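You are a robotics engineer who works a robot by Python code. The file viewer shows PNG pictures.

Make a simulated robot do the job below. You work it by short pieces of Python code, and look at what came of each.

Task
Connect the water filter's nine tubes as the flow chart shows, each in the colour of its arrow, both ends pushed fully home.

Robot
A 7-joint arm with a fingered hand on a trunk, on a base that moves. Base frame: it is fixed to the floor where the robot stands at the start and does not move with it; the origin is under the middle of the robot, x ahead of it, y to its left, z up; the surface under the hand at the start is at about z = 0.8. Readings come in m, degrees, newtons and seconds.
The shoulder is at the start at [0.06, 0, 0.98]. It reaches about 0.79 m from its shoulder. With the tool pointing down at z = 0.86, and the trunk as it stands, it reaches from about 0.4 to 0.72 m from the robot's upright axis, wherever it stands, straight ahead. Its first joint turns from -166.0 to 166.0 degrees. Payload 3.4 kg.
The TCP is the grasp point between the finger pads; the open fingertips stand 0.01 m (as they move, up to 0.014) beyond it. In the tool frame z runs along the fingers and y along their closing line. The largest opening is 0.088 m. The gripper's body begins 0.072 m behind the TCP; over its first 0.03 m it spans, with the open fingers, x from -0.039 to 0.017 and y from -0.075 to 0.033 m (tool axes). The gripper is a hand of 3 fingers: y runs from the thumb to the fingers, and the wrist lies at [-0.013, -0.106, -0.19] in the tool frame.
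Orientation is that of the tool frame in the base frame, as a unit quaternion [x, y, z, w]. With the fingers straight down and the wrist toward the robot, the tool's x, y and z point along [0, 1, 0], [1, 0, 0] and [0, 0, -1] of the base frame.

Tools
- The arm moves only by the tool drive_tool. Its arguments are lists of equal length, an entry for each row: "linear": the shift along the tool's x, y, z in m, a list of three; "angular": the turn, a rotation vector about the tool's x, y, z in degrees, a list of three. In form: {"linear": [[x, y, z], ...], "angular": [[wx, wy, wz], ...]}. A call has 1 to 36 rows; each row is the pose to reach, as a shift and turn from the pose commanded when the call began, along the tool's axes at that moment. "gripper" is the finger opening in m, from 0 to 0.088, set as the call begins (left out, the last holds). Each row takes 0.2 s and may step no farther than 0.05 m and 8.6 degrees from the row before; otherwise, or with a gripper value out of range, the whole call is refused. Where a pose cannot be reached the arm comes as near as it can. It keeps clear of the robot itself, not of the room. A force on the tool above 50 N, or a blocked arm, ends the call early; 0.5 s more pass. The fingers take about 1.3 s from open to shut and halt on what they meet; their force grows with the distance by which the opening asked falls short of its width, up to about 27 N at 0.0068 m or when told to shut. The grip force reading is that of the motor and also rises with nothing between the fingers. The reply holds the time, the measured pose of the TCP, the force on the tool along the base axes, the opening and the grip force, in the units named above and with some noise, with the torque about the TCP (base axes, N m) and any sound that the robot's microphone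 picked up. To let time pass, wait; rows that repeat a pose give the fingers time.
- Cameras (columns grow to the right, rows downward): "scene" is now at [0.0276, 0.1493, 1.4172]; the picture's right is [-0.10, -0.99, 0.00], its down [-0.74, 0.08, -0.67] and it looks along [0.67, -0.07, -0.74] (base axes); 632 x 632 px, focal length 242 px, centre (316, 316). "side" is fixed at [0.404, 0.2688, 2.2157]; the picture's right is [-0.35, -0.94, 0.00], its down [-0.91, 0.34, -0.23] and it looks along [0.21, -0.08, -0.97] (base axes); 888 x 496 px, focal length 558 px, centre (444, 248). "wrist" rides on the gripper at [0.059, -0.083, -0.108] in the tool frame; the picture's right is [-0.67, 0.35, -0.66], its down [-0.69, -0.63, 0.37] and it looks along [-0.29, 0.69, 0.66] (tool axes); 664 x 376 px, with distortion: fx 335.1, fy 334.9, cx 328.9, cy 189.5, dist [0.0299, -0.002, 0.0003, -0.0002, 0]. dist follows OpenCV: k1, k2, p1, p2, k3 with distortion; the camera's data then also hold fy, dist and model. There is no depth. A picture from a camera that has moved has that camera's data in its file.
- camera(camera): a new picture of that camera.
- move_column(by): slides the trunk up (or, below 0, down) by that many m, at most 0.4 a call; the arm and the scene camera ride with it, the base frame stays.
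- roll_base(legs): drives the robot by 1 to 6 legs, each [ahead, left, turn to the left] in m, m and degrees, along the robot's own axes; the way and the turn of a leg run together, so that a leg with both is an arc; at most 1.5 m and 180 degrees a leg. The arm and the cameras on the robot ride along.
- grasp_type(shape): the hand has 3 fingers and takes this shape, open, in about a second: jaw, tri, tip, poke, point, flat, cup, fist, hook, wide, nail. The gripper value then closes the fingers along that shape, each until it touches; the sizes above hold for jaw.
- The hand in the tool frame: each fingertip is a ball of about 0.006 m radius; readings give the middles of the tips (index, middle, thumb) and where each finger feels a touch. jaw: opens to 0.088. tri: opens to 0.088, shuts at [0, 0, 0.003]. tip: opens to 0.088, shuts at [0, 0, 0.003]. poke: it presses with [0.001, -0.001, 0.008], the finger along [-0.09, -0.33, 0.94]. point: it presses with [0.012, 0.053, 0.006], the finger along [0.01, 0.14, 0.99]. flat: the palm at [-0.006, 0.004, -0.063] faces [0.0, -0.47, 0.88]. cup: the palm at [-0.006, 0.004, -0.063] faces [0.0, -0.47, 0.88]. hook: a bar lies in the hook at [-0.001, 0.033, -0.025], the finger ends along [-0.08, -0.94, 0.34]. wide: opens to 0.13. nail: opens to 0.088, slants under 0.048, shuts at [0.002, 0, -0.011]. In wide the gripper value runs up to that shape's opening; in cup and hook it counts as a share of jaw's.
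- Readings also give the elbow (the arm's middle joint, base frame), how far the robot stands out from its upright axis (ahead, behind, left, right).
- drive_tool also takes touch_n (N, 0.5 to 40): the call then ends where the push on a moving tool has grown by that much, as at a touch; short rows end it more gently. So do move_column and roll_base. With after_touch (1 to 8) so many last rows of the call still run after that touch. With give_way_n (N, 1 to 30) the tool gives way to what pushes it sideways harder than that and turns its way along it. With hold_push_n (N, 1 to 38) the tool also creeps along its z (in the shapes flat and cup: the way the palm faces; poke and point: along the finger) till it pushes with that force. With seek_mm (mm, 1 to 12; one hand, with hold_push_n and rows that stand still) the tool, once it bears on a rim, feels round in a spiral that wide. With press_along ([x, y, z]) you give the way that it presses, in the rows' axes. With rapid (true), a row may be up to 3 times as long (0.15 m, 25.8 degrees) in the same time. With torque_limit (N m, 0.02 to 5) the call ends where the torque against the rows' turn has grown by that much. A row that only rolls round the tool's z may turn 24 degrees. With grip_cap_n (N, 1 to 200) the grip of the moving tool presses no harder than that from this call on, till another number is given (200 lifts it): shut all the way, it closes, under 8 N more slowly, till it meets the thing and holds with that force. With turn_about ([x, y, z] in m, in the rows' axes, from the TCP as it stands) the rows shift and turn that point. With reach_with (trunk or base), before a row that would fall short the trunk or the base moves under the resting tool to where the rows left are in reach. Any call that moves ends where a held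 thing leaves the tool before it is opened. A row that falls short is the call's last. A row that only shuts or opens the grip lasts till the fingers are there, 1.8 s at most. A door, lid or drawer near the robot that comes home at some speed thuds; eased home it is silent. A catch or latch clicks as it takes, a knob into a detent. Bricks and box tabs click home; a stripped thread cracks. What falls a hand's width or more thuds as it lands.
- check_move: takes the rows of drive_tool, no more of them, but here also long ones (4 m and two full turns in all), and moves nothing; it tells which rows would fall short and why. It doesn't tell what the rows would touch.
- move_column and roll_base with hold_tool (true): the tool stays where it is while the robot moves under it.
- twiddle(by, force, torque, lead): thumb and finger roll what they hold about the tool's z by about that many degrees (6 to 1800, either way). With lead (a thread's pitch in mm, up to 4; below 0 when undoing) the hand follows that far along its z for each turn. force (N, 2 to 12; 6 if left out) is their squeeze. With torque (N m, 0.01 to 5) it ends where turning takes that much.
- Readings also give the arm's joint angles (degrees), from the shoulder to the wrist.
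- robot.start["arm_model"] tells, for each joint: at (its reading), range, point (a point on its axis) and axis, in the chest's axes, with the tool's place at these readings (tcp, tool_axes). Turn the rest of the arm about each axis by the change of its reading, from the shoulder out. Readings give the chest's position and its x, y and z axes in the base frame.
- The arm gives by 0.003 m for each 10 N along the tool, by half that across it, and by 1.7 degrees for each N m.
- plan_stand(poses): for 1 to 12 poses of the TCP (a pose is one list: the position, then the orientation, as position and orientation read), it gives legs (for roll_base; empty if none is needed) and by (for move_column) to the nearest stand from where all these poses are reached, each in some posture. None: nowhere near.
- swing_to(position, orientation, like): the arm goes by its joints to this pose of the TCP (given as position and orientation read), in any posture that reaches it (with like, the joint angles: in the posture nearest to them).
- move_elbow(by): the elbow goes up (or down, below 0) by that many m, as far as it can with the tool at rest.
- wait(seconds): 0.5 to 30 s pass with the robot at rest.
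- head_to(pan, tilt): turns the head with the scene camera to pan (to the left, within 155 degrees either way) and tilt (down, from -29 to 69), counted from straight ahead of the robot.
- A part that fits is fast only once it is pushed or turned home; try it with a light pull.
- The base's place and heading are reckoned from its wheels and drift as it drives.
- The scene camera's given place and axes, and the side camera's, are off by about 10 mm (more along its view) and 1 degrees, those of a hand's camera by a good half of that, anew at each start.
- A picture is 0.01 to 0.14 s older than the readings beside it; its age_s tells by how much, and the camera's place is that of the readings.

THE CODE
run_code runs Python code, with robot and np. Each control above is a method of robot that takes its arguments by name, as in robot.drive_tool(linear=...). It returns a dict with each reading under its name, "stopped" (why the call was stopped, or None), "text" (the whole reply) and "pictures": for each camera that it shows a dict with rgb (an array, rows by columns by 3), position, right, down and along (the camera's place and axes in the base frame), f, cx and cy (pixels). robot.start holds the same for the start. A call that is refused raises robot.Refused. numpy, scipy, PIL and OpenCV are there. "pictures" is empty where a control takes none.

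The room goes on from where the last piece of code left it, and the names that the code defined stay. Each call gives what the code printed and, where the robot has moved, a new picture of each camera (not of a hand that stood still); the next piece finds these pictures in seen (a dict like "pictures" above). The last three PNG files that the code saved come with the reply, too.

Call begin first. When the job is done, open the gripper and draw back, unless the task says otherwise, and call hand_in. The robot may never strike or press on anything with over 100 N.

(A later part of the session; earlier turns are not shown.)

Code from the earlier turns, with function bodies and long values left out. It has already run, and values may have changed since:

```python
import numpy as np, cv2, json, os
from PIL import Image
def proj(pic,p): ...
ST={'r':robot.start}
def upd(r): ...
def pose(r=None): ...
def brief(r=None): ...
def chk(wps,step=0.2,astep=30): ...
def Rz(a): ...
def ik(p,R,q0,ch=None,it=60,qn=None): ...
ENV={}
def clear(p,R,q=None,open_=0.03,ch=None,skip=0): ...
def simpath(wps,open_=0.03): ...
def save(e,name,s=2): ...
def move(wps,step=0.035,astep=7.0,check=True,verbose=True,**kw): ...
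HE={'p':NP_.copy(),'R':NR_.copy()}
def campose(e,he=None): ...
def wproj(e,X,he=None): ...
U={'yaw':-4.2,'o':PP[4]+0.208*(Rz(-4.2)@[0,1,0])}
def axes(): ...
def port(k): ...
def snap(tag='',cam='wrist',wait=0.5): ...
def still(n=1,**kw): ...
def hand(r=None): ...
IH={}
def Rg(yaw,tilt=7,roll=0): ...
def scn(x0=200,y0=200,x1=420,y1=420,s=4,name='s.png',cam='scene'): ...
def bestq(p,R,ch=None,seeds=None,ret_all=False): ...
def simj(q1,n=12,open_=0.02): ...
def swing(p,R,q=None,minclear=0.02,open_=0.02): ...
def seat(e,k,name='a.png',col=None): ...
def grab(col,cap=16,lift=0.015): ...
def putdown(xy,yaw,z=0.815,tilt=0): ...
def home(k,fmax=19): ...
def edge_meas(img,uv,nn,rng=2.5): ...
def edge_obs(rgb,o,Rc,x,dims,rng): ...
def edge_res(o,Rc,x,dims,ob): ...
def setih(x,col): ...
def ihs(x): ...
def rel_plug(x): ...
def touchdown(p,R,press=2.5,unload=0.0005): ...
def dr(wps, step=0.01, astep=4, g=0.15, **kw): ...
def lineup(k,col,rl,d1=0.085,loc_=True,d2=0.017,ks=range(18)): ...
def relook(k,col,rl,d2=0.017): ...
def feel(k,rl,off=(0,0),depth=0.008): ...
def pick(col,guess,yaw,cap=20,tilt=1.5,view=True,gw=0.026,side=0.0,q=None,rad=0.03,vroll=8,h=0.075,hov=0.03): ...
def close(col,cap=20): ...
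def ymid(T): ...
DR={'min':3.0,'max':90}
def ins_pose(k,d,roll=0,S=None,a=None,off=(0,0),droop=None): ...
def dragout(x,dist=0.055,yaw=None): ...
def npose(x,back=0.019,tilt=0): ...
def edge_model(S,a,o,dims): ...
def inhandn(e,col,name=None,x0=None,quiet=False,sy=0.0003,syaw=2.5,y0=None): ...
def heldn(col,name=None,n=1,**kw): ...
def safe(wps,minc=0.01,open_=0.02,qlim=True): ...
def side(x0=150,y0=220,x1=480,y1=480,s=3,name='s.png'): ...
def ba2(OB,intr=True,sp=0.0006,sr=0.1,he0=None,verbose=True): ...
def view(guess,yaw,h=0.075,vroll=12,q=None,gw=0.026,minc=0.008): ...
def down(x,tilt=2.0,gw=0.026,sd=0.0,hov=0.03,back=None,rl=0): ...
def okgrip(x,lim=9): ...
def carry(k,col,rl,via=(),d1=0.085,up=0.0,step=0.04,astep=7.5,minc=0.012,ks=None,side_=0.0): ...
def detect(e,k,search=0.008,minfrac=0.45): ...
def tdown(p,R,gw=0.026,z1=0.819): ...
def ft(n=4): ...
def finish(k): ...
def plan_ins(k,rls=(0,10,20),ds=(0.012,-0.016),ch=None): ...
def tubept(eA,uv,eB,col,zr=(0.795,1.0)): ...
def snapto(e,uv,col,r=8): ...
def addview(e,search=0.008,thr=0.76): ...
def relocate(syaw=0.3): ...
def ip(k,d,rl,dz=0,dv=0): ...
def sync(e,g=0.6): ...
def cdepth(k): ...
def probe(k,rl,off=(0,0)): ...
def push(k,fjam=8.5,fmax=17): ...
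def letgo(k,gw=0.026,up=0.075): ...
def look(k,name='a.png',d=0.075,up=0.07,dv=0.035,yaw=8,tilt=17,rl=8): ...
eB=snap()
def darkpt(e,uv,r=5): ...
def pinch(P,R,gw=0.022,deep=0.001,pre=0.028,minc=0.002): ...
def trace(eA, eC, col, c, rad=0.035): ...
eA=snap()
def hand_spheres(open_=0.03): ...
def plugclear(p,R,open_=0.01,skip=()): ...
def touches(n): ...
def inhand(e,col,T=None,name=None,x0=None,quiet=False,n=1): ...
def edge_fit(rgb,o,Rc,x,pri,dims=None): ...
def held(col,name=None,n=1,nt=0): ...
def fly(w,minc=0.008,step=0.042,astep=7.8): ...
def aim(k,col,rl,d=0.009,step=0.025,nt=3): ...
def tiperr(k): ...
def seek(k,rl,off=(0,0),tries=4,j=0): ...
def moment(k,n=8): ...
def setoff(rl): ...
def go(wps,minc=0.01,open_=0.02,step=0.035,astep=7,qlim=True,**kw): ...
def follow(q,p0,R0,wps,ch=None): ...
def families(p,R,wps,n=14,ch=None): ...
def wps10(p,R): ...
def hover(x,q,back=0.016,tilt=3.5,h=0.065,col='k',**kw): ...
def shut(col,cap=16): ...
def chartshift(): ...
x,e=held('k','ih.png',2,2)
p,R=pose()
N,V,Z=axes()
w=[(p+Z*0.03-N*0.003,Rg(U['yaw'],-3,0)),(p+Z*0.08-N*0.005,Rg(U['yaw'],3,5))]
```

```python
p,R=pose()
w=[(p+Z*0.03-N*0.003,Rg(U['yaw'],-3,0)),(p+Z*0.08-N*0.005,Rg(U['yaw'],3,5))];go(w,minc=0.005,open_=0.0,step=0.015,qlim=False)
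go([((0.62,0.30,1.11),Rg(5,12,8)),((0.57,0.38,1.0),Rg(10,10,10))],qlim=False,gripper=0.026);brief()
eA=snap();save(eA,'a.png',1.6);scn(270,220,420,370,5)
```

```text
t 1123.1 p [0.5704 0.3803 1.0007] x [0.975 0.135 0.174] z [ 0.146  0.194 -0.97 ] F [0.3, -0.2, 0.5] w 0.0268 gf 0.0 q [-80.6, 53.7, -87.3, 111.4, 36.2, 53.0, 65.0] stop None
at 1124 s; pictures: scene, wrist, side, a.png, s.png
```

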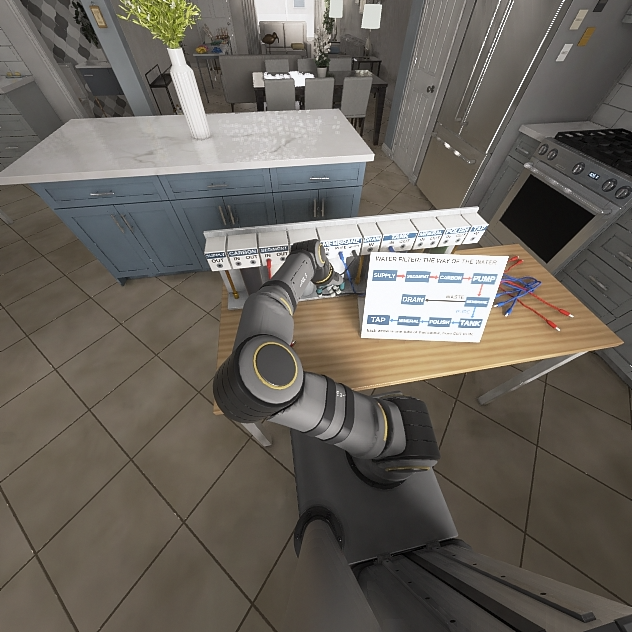

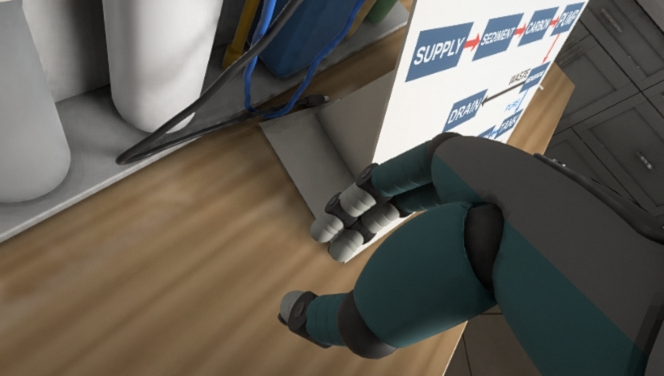

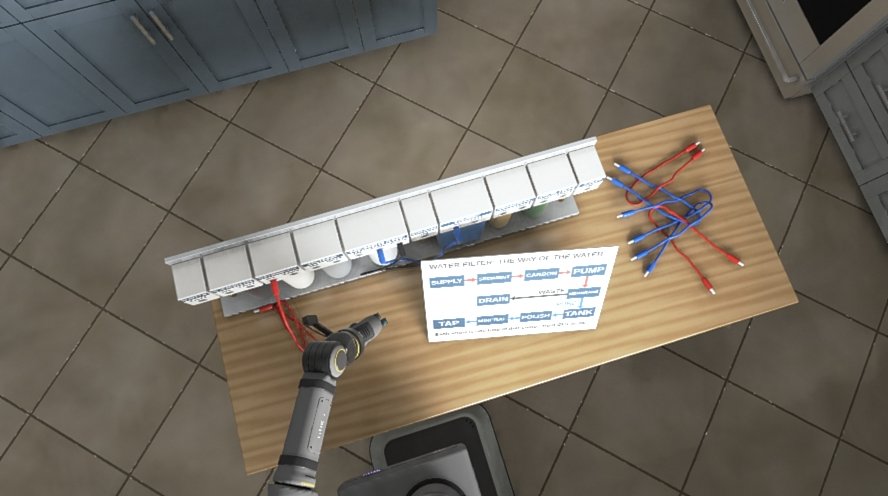

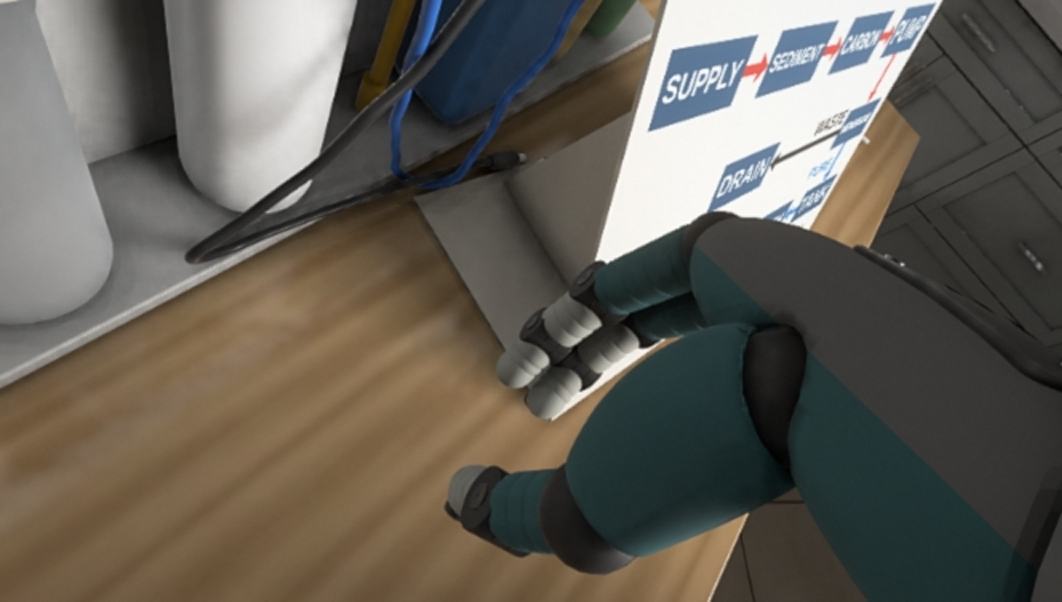

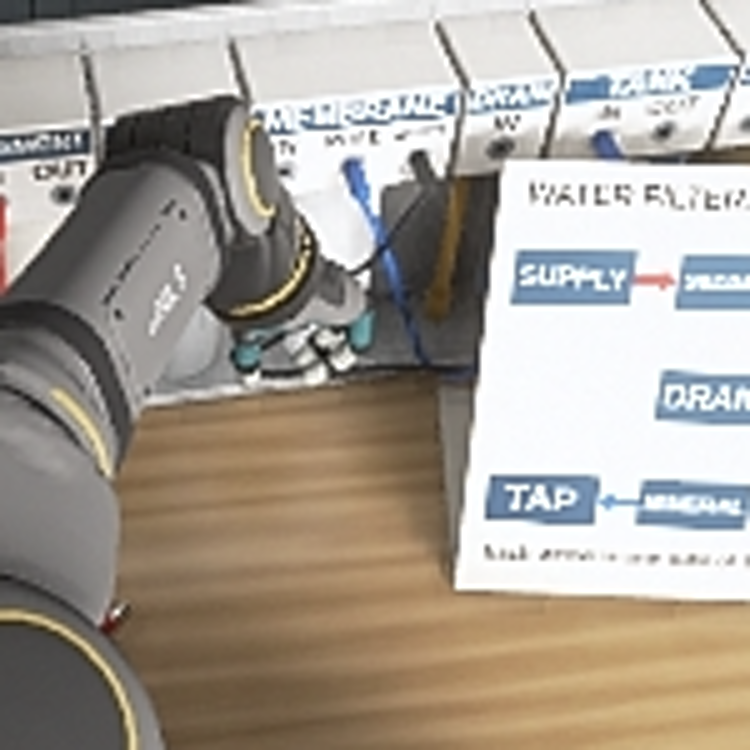

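```python
es=side(130,120,560,420,3,'s.png')
e2=scn(100,120,560,480,2.5,'s2.png')
e=snap('w');save(e,'a.png',1.5)
```

```text
at 1124 s; pictures: scene, wrist, side, s.png, s2.png, a.png
```

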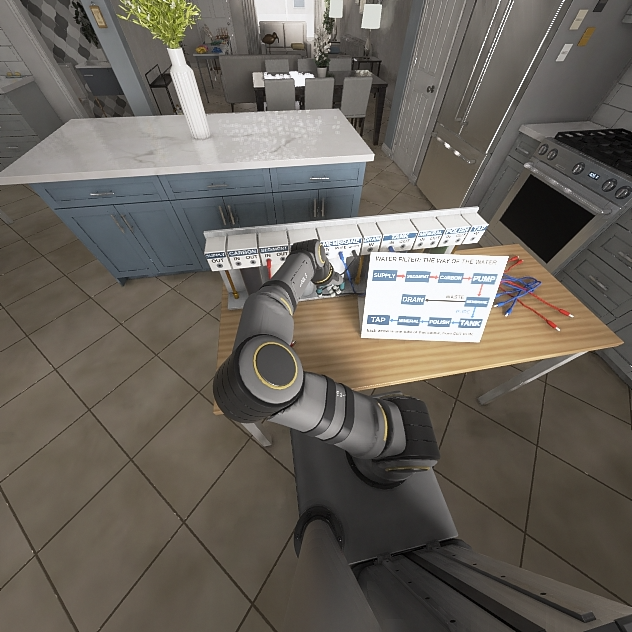

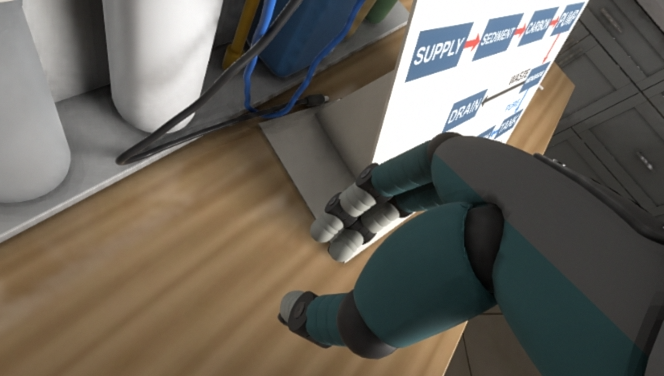

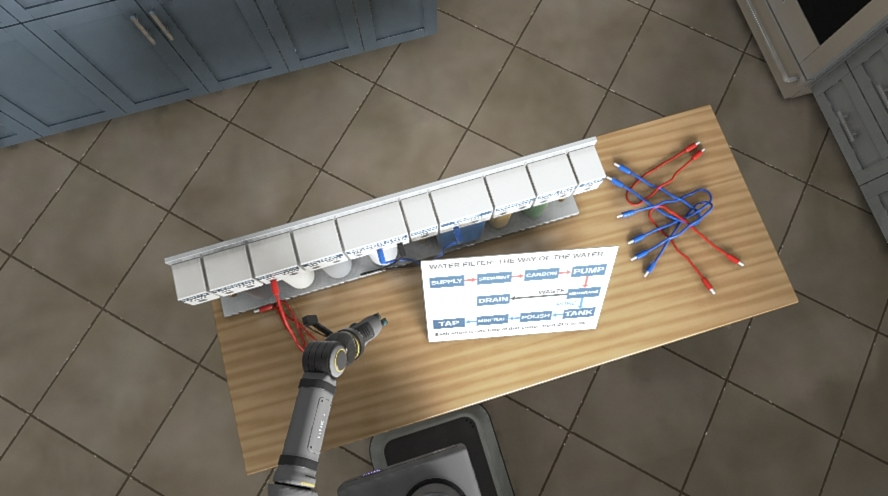

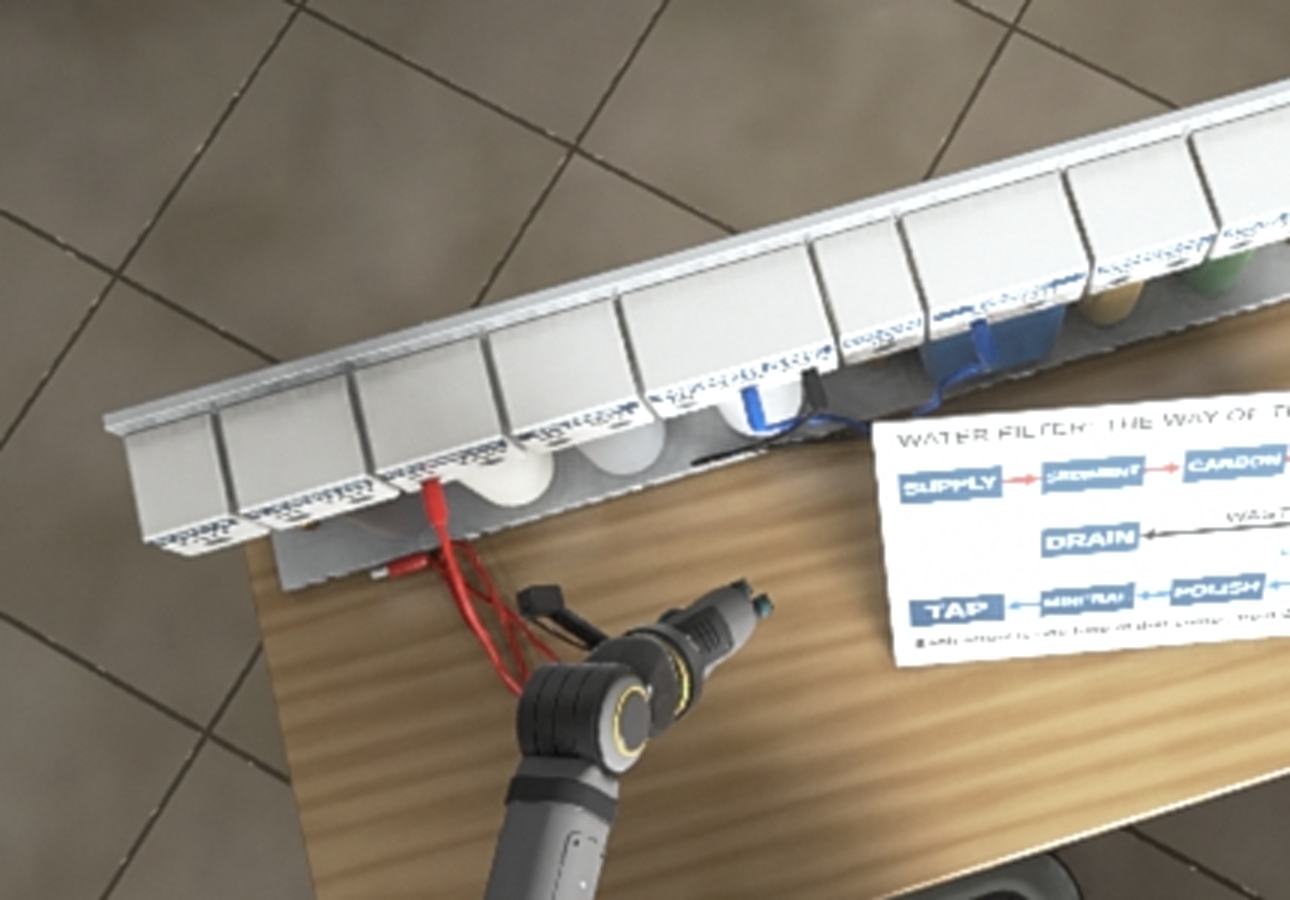

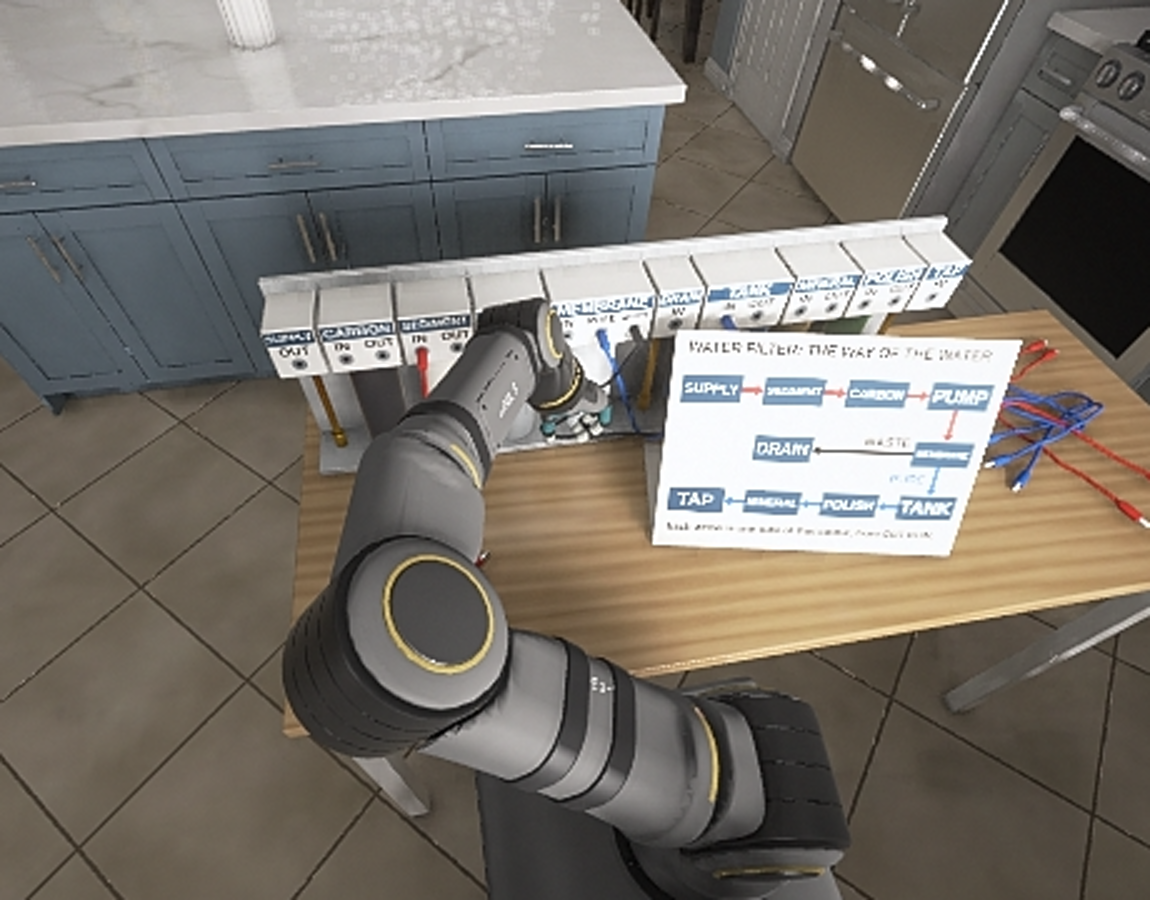

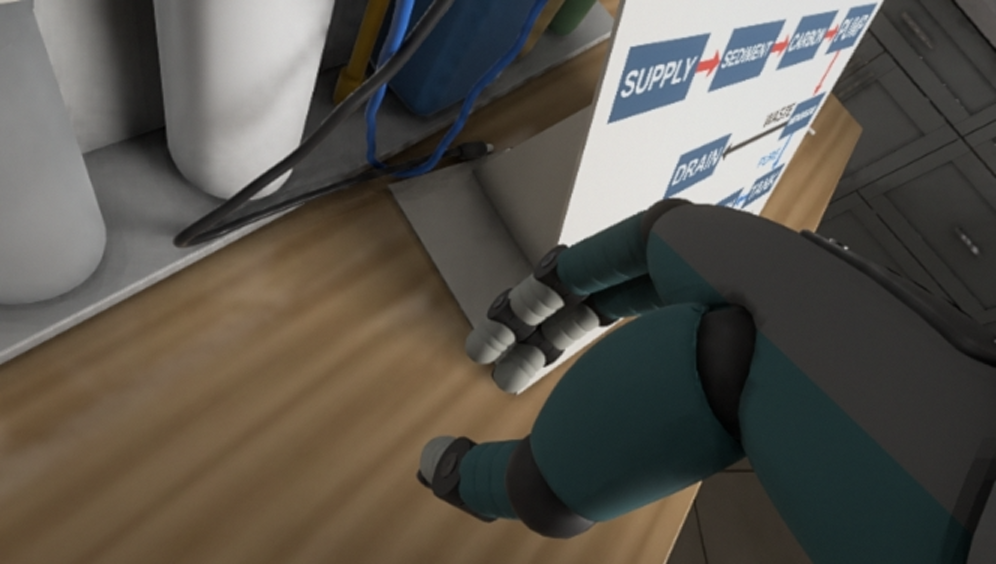

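```python
print([ (k,port(k).round(3).tolist()) for k in range(8,18)])
CH0=tuple(np.copy(a) for a in ENV['chart'])
cc,cRm,chs=CH0
def edgepose(s=0.075,al=35,depth=0.015,box=None):
    cc,cRm,chs=box or ENV['chart'];c0,c1,c2=cRm.T
    E=cc+c0*chs[0]+c1*(s-chs[1]);z=-np.cos(np.radians(al))*c0-np.sin(np.radians(al))*c1;y=c2
    return E-c0*depth-z*0.003,np.c_[np.cross(y,z),y,z]
p,R=edgepose();print(p,R)
qs=families(p-R[:,2]*0.08,R,[(p,R),(p+[-0.06,0.01,0],Rz(8)@R)])
for q in qs[:3]: print(simj(q,20,0.04)[0])
```

```text
[(8, [0.718, 0.293, 1.021]), (9, [0.715, 0.247, 1.021]), (10, [0.712, 0.19, 1.021]), (11, [0.708, 0.118, 1.021]), (12, [0.705, 0.073, 1.021]), (13, [0.701, 0.009, 1.021]), (14, [0.699, -0.037, 1.021]), (15, [0.696, -0.087, 1.021]), (16, [0.693, -0.133, 1.021]), (17, [0.69, -0.19, 1.021])]
[0.5405 0.2401 0.8666] [[-0.2371  0.8356 -0.4956]
 [ 0.6622 -0.2343 -0.7118]
 [-0.7109 -0.4969 -0.4977]]
1.7 [ -3.  46.  14.  92. -65.  66.  35.] -> [ -2.  35.   8. 125. -83.  50.  54.] minq6 50 step 7
2.3 [-23.  46. -12.  92. -47.  56.  27.] -> [-32.  38. -24. 125. -67.  34.  48.] minq6 34 step 7
3.2 [ 15.  53.  38.  92. -81.  78.  39.] -> [ 25.  42.  35. 125. -94.  65.  55.] minq6 65 step 7
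5.2 [-48.  57. -46.  92. -12.  47.   6.] -> [-60.  54. -53. 125. -17.  18.  11.] minq6 18 step 7
{'table': 0.0552, 'unit': 0.059, 'chart': 0.0176}
{'table': 0.08, 'unit': 0.0591, 'chart': 0.0225}
{'table': 0.0271, 'unit': 0.059, 'chart': 0.0192}
at 1124 s; pictures: none, as the robot has not moved
```

```python
pp=p-R[:,2]*0.09
swing(pp,R,ik(pp,R,qs[0])[0],minclear=0.015,open_=0.03);still(2,gripper=0.045)
e=snap('chart');eCh1=e
def drawbox(e,box=None,name='a.png',s=1.6):
    cc,cRm,chs=box or ENV['chart'];im=cv2.resize(e['pic']['rgb'],None,fx=s,fy=s,interpolation=cv2.INTER_CUBIC)
    P=[cc+cRm[:,0]*a*chs[0]+cRm[:,1]*b*chs[1] for a,b in((1,1),(1,-1),(-1,-1),(-1,1),(1,1))]
    for A,B in zip(P[:-1],P[1:]):
        for t in np.linspace(0,1,25):
            X=A*(1-t)+B*t
            if e['cam']=='wrist':
                o,Rc=campose(e)[:2];d=(X-o)/np.linalg.norm(X-o)
                if d@np.array(e['pic']['along'])<0.55: continue
                uv=wproj(e,X)
            else: uv=proj(e['pic'],X[None])[0]
            cv2.circle(im,(int(uv[0]*s),int(uv[1]*s)),1,(0,255,0),-1)
    Image.fromarray(im).save(name)
drawbox(e)
```

```text
t 1127.1 p [0.5857 0.3041 0.9112] x [-0.238  0.661 -0.712] z [-0.496 -0.712 -0.496] F [-0.7, 1.2, 0.4] w 0.0268 gf 0.1 q [-2.8, 46.5, 15.2, 90.2, -64.5, 68.1, 33.8] stop None
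at 1129 s; pictures: scene, wrist, side, a.png
```

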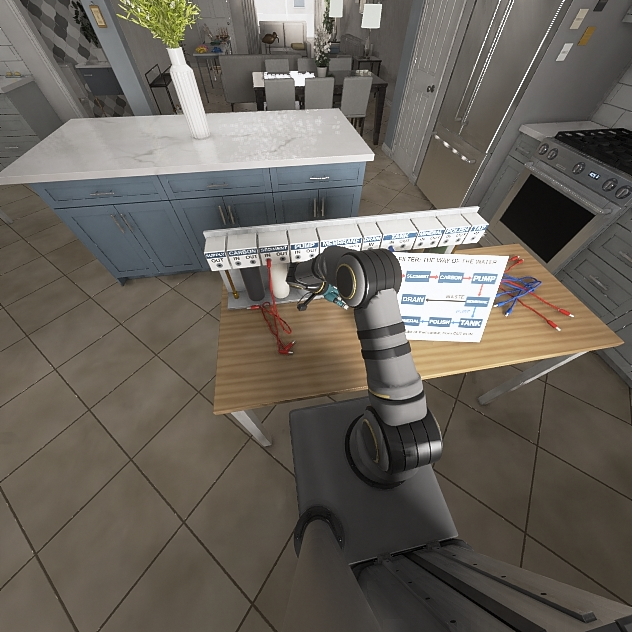

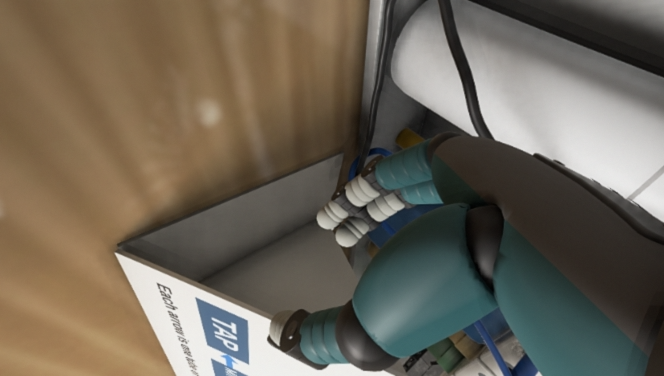

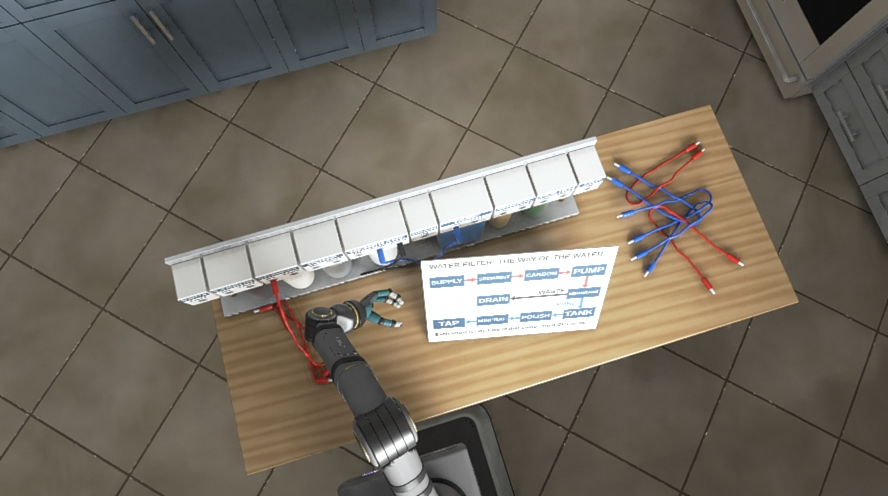

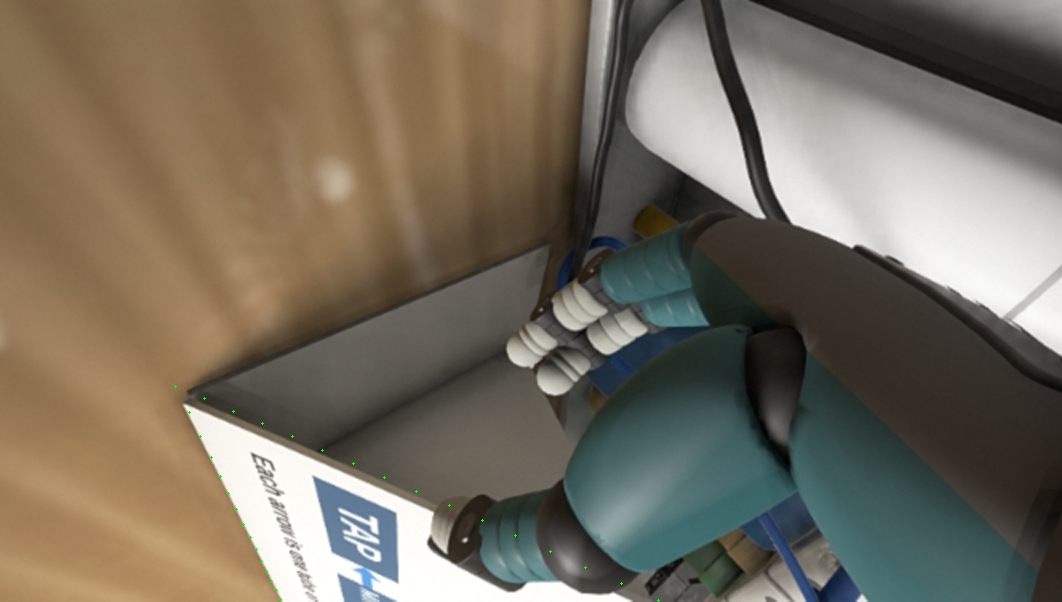

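```python
p,R=edgepose(depth=0.017)
print(simpath([(p,R)],0.045))
r=move((p-R[:,2]*0.04,R),verbose=False);r=move((p,R),step=0.005,touch_n=3)
e=snap();save(e,'a.png',1.6);hand()
```

```text
({'table': 0.0454, 'unit': 0.0645, 'chart': 0.0185}, 0.0, array([  2.,  44.,  10., 105., -73.,  56.,  43.]), 42.2)
t 1131.7 p [0.5388 0.2386 0.8692] x [-0.238  0.661 -0.712] z [-0.496 -0.712 -0.496] F [-1.0, 0.4, -0.6] w 0.0434 gf 0.1 q [1.6, 44.1, 9.2, 104.9, -72.4, 55.6, 42.4] stop None
w 0.0434 gf 0.1 tips [[0.005, 0.0275, 0.0027], [-0.0093, 0.0291, 0.0033], [-0.0002, -0.0292, 0.0018]] touch None stop None snd []
at 1132 s; pictures: scene, wrist, side, a.png
```

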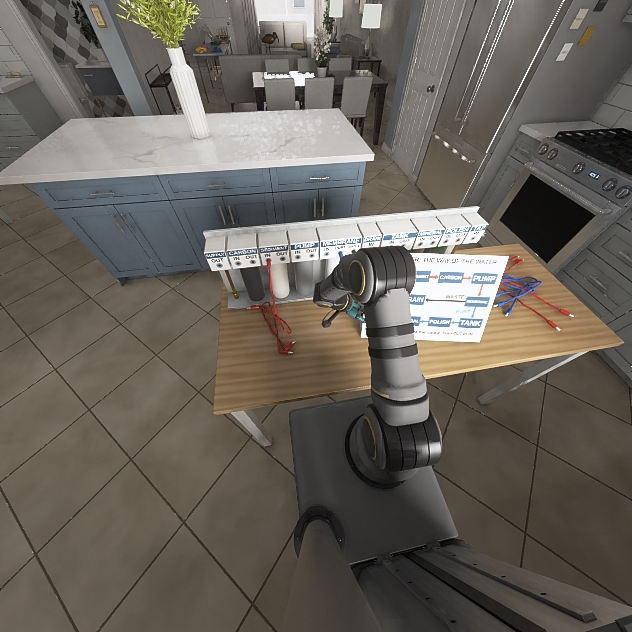

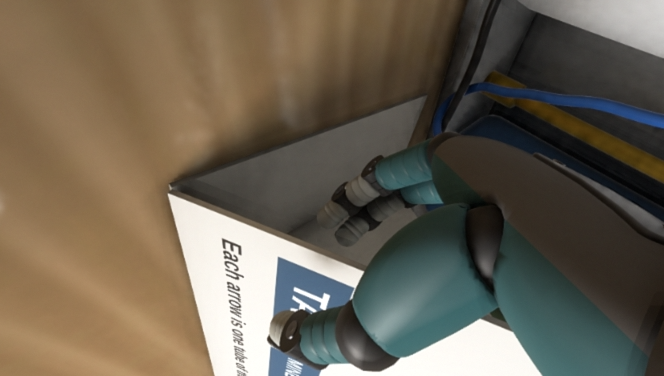

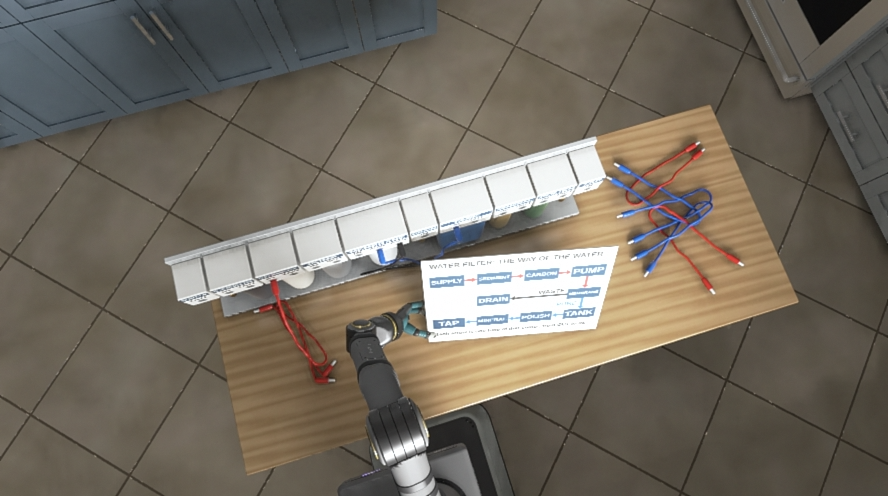

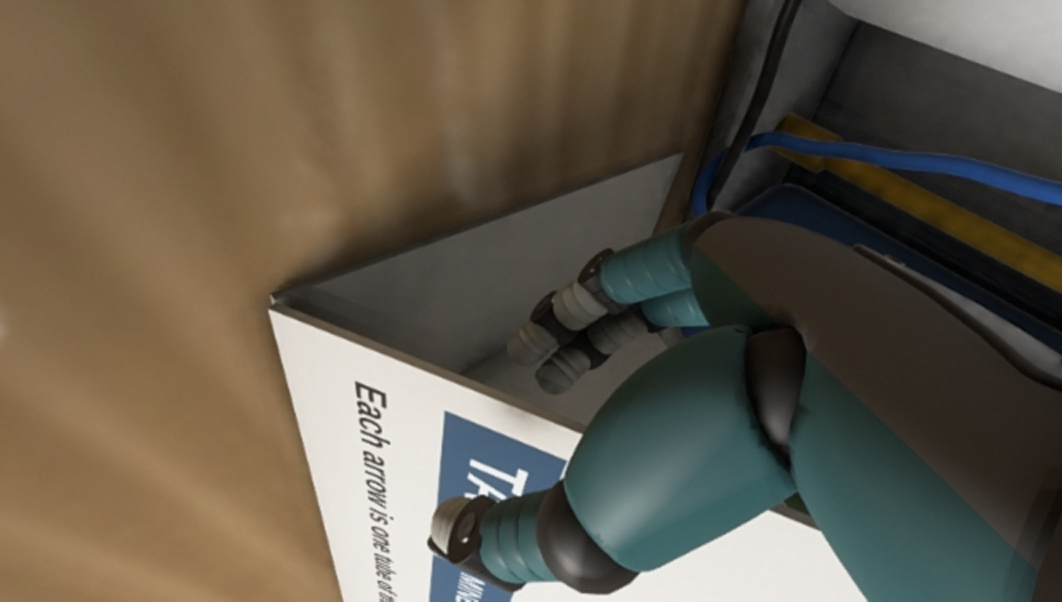

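```python
still(3,gripper=0.0,grip_cap_n=8);upd(robot.wait(seconds=0.7));hand();print(ST['r']['mean force'])
pC,RC=pose();piv=cc-cRm[:,0]*chs[0];piv[2]=pC[2]
def chpose(a): return piv+Rz(a)@(pC-piv),Rz(a)@RC
r=move([chpose(a) for a in (0.7,1.5)],step=0.003,touch_n=8);hand()
e=snap();save(e,'a.png',1.6);print(ST['r']['mean force'],chartshift())
```

```text
w 0.0011 gf 7.7 tips [[0.0054, 0.0055, 0.0036], [-0.0093, 0.0046, 0.003], [-0.0001, -0.0056, 0.0013]] touch [[0.0047, 0.0008, 0.0027], [-0.0086, 0.0014, 0.0029], [0.0006, -0.0022, 0.002]] stop None snd []
[-0.62, 0.31, 0.04]
t 1137.0 p [0.5304 0.2417 0.8674] x [-0.253  0.659 -0.708] z [-0.475 -0.723 -0.502] F [2.0, 0.4, 0.6] w 0.0005 gf 8.4 q [1.2, 42.3, 9.0, 108.6, -74.0, 54.0, 44.2] stop None
w 0.0005 gf 8.4 tips [[0.0054, 0.0055, 0.0036], [-0.0099, 0.0049, 0.003], [-0.0001, -0.0056, 0.0013]] touch [[0.0049, 0.0013, 0.0031], [-0.0101, 0.0016, 0.0024], [0.0005, -0.0027, 0.0018]] stop None snd []
[1.24, 0.22, 1.44] [(0.88, 5.8, 9.1), (0.93, 3.4, 2.4), (0.94, 4.8, 2.4)]
at 1138 s; pictures: scene, wrist, side, a.png
```

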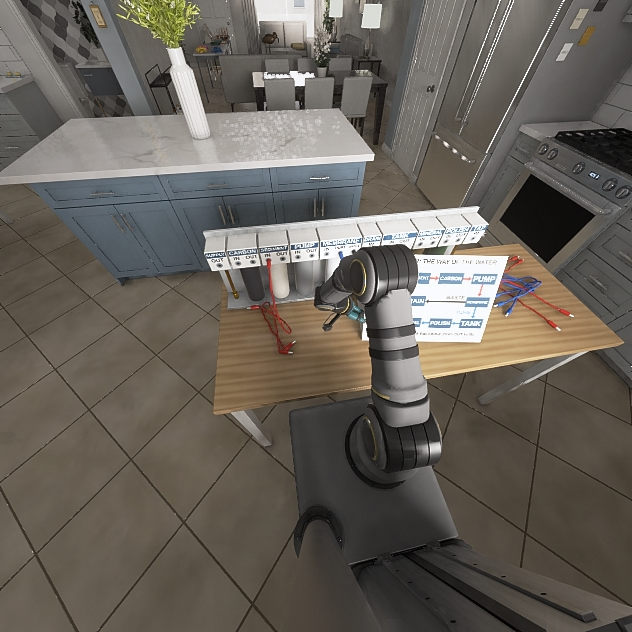

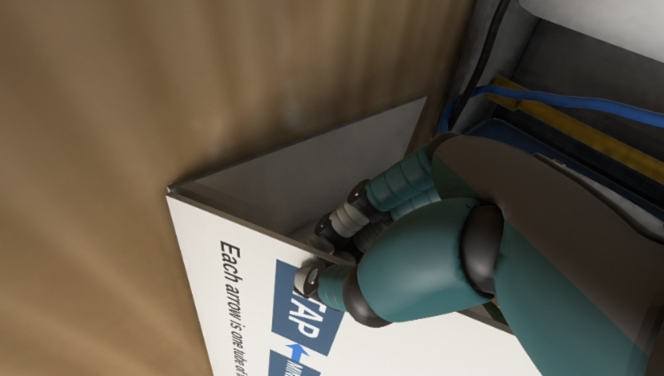

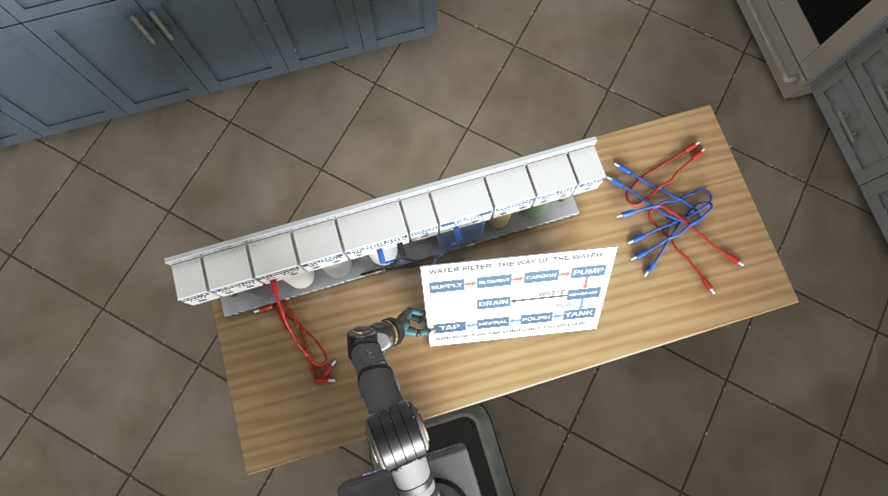

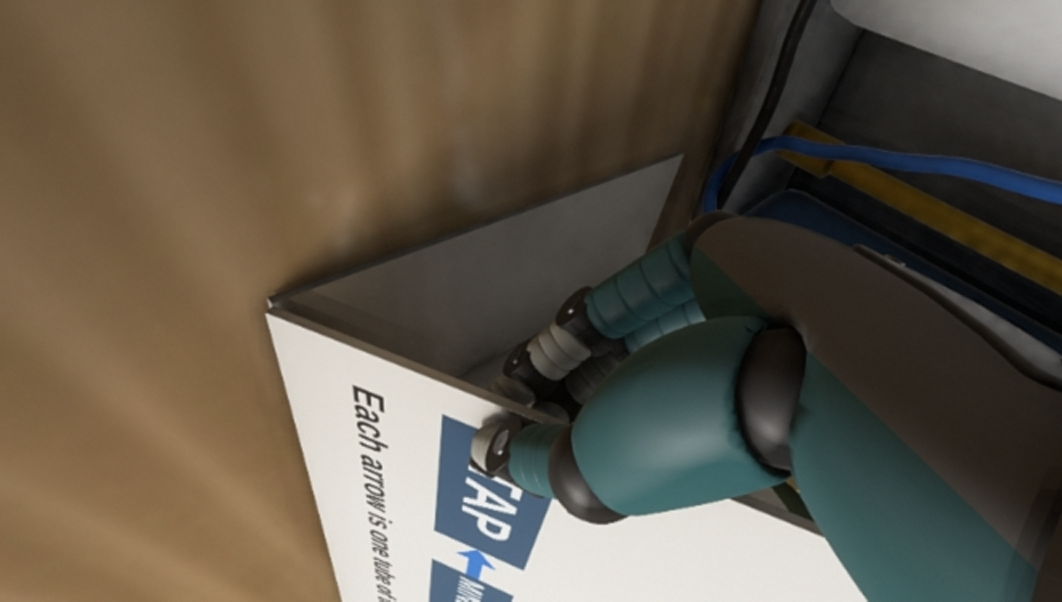

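```python
r=move([(chpose(a)[0]+[0,0,0.0005],chpose(a)[1]) for a in (3,5,7,9)],step=0.004,touch_n=8);hand()
e=snap();print(ST['r']['mean force']);pC2,RC2=pose()
still(3,gripper=0.04);move((pC2-RC2[:,2]*0.09,RC2),step=0.02,verbose=False)
Rd=Rz(9);ENV['chart']=(np.r_[piv[:2],0]+Rd@(cc+[-0.001,-0.004,0]-np.r_[piv[:2],0]),Rd@cRm,chs)
e=snap();drawbox(e)
```

```text
t 1141.2 p [0.4722 0.2442 0.8702] x [-0.341  0.617 -0.709] z [-0.38  -0.781 -0.496] F [0.3, -1.4, -0.5] w 0.0006 gf 8.2 q [0.6, 33.3, 9.2, 127.5, -85.7, 49.3, 54.8] stop None
w 0.0006 gf 8.2 tips [[0.0054, 0.0055, 0.0036], [-0.0079, 0.0054, 0.0035], [-0.0001, -0.0056, 0.0013]] touch [[0.0058, 0.0009, 0.0032], [-0.0085, 0.0006, 0.0035], [0.0007, -0.0025, 0.0025]] stop None snd []
[0.47, -0.19, -1.68]
at 1146 s; pictures: scene, wrist, side, a.png
```

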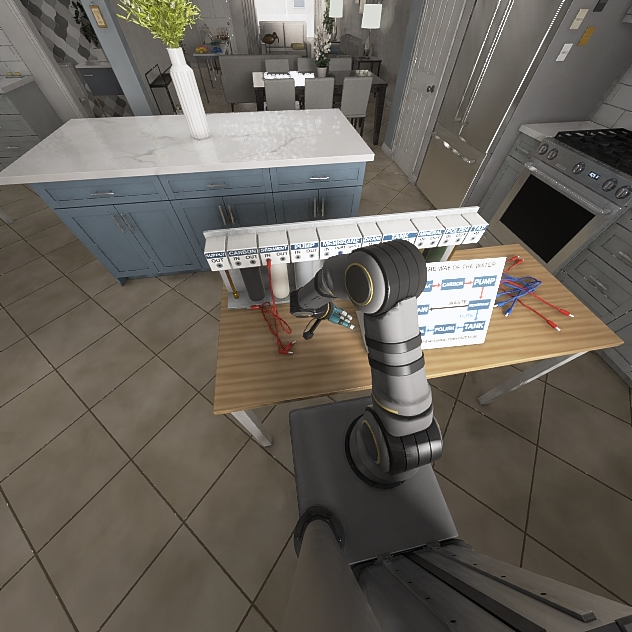

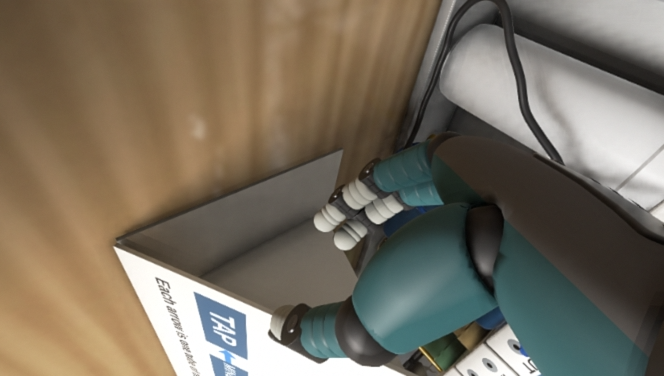

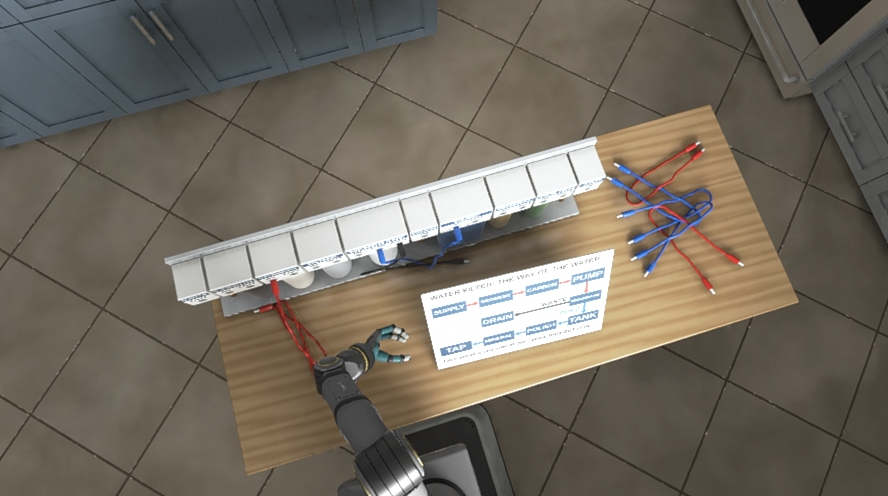

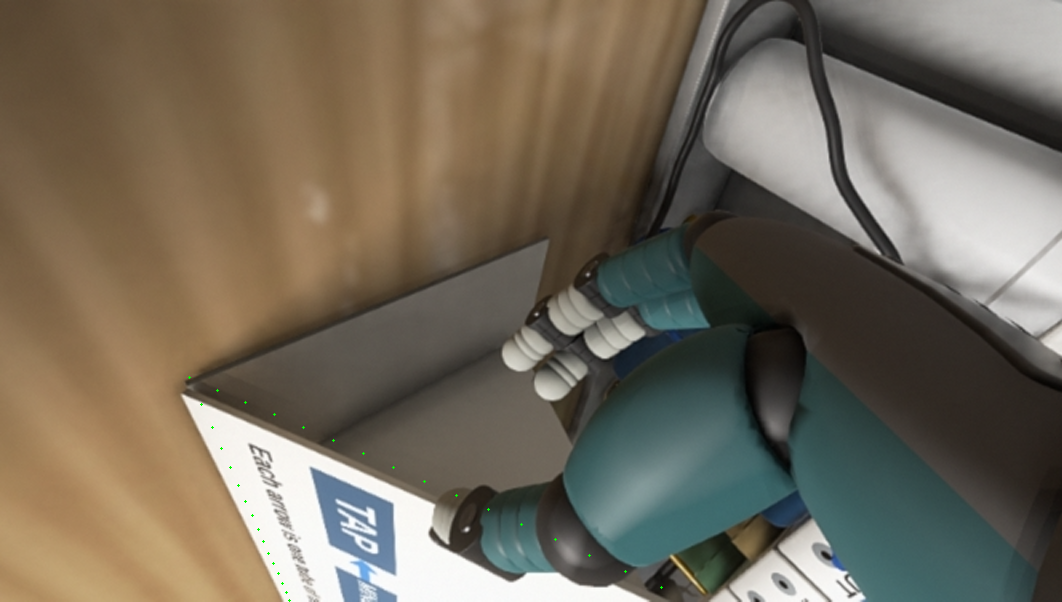

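```python
eA=e
P=np.array([0.703,0.29,0.815])
for yaw,rl in((90,-20),(75,-20),(60,-20),(75,-10),(60,-10),(75,-30)):
    R=Rg(yaw,3,rl);q=bestq(P,R);print(yaw,rl,None if q is None else q.round(0),clear(P,R,q,0.022))
R=Rg(70,3,-18)
go([((0.56,0.36,0.92),None),(P-R[:,2]*0.075,R)],minc=0.008,open_=0.03,gripper=0.024);brief()
eB=snap();save(eB,'a.png',1.6)
```

```text
90 -20 [  -5.   59.  -20.   99.  151.   40. -145.] {'table': 0.0044, 'unit': -0.0138, 'chart': -0.0405}
75 -20 [ -2.  56.  -9. 101.   3. -33.  11.] {'table': 0.0044, 'unit': -0.0127, 'chart': 0.0019}
60 -20 [  14.   58.   17.   99. -143.   42.  152.] {'table': 0.0044, 'unit': -0.0122, 'chart': 0.0385}
75 -10 [  28.   58.   27.   96. -147.   23.  134.] {'table': 0.0071, 'unit': -0.0212, 'chart': -0.0082}
60 -10 [  15.   56.   17.   95. -127.   29.  137.] {'table': 0.0071, 'unit': -0.0195, 'chart': 0.0277}
75 -30 [ -2.  59.  -8. 103.   6. -49.   8.] {'table': 0.0019, 'unit': -0.0094, 'chart': 0.0051}
UNSAFE ({'table': 0.0749, 'unit': 0.0054, 'chart': 0.0231}, 0.0002, array([  21.,   41.,   20.,  112., -152.,   31.,  153.]), 12.2)
Traceback (most recent call last):
  File "code197", line 6, in <module>
    go([((0.56,0.36,0.92),None),(P-R[:,2]*0.075,R)],minc=0.008,open_=0.03,gripper=0.024);brief()
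    ~~^^^^^^^^^^^^^^^^^^^^^^^^^^^^^^^^^^^^^^^^^^^^^^^^^^^^^^^^^^^^^^^^^^^^^^^^^^^^^^^^^^
  File "code177", line 2, in go
    safe(wps,minc,open_,qlim);r=move(wps,step=step,astep=astep,verbose=False,**kw);assert not r['stopped'],r['stopped'];return r
    ~~~~^^^^^^^^^^^^^^^^^^^^^
  File "code100", line 5, in safe
    assert ok
           ^^
AssertionError
at 1146 s; pictures: none, as the robot has not moved
```

```python
R=Rg(55,3,-15)
go([((0.56,0.36,0.92),None),((0.645,0.335,0.885),R)],minc=0.008,open_=0.03,gripper=0.024);brief()
eB=snap();save(eB,'a.png',1.6)
```

```text
t 1149.2 p [0.6467 0.3352 0.8861] x [0.56  0.827 0.057] z [ 0.248 -0.102 -0.963] F [-0.4, -0.3, 0.3] w 0.0242 gf 0.0 q [-2.0, 36.3, 7.3, 115.7, -119.2, 36.2, 149.7] stop None
at 1150 s; pictures: scene, wrist, side, a.png
```

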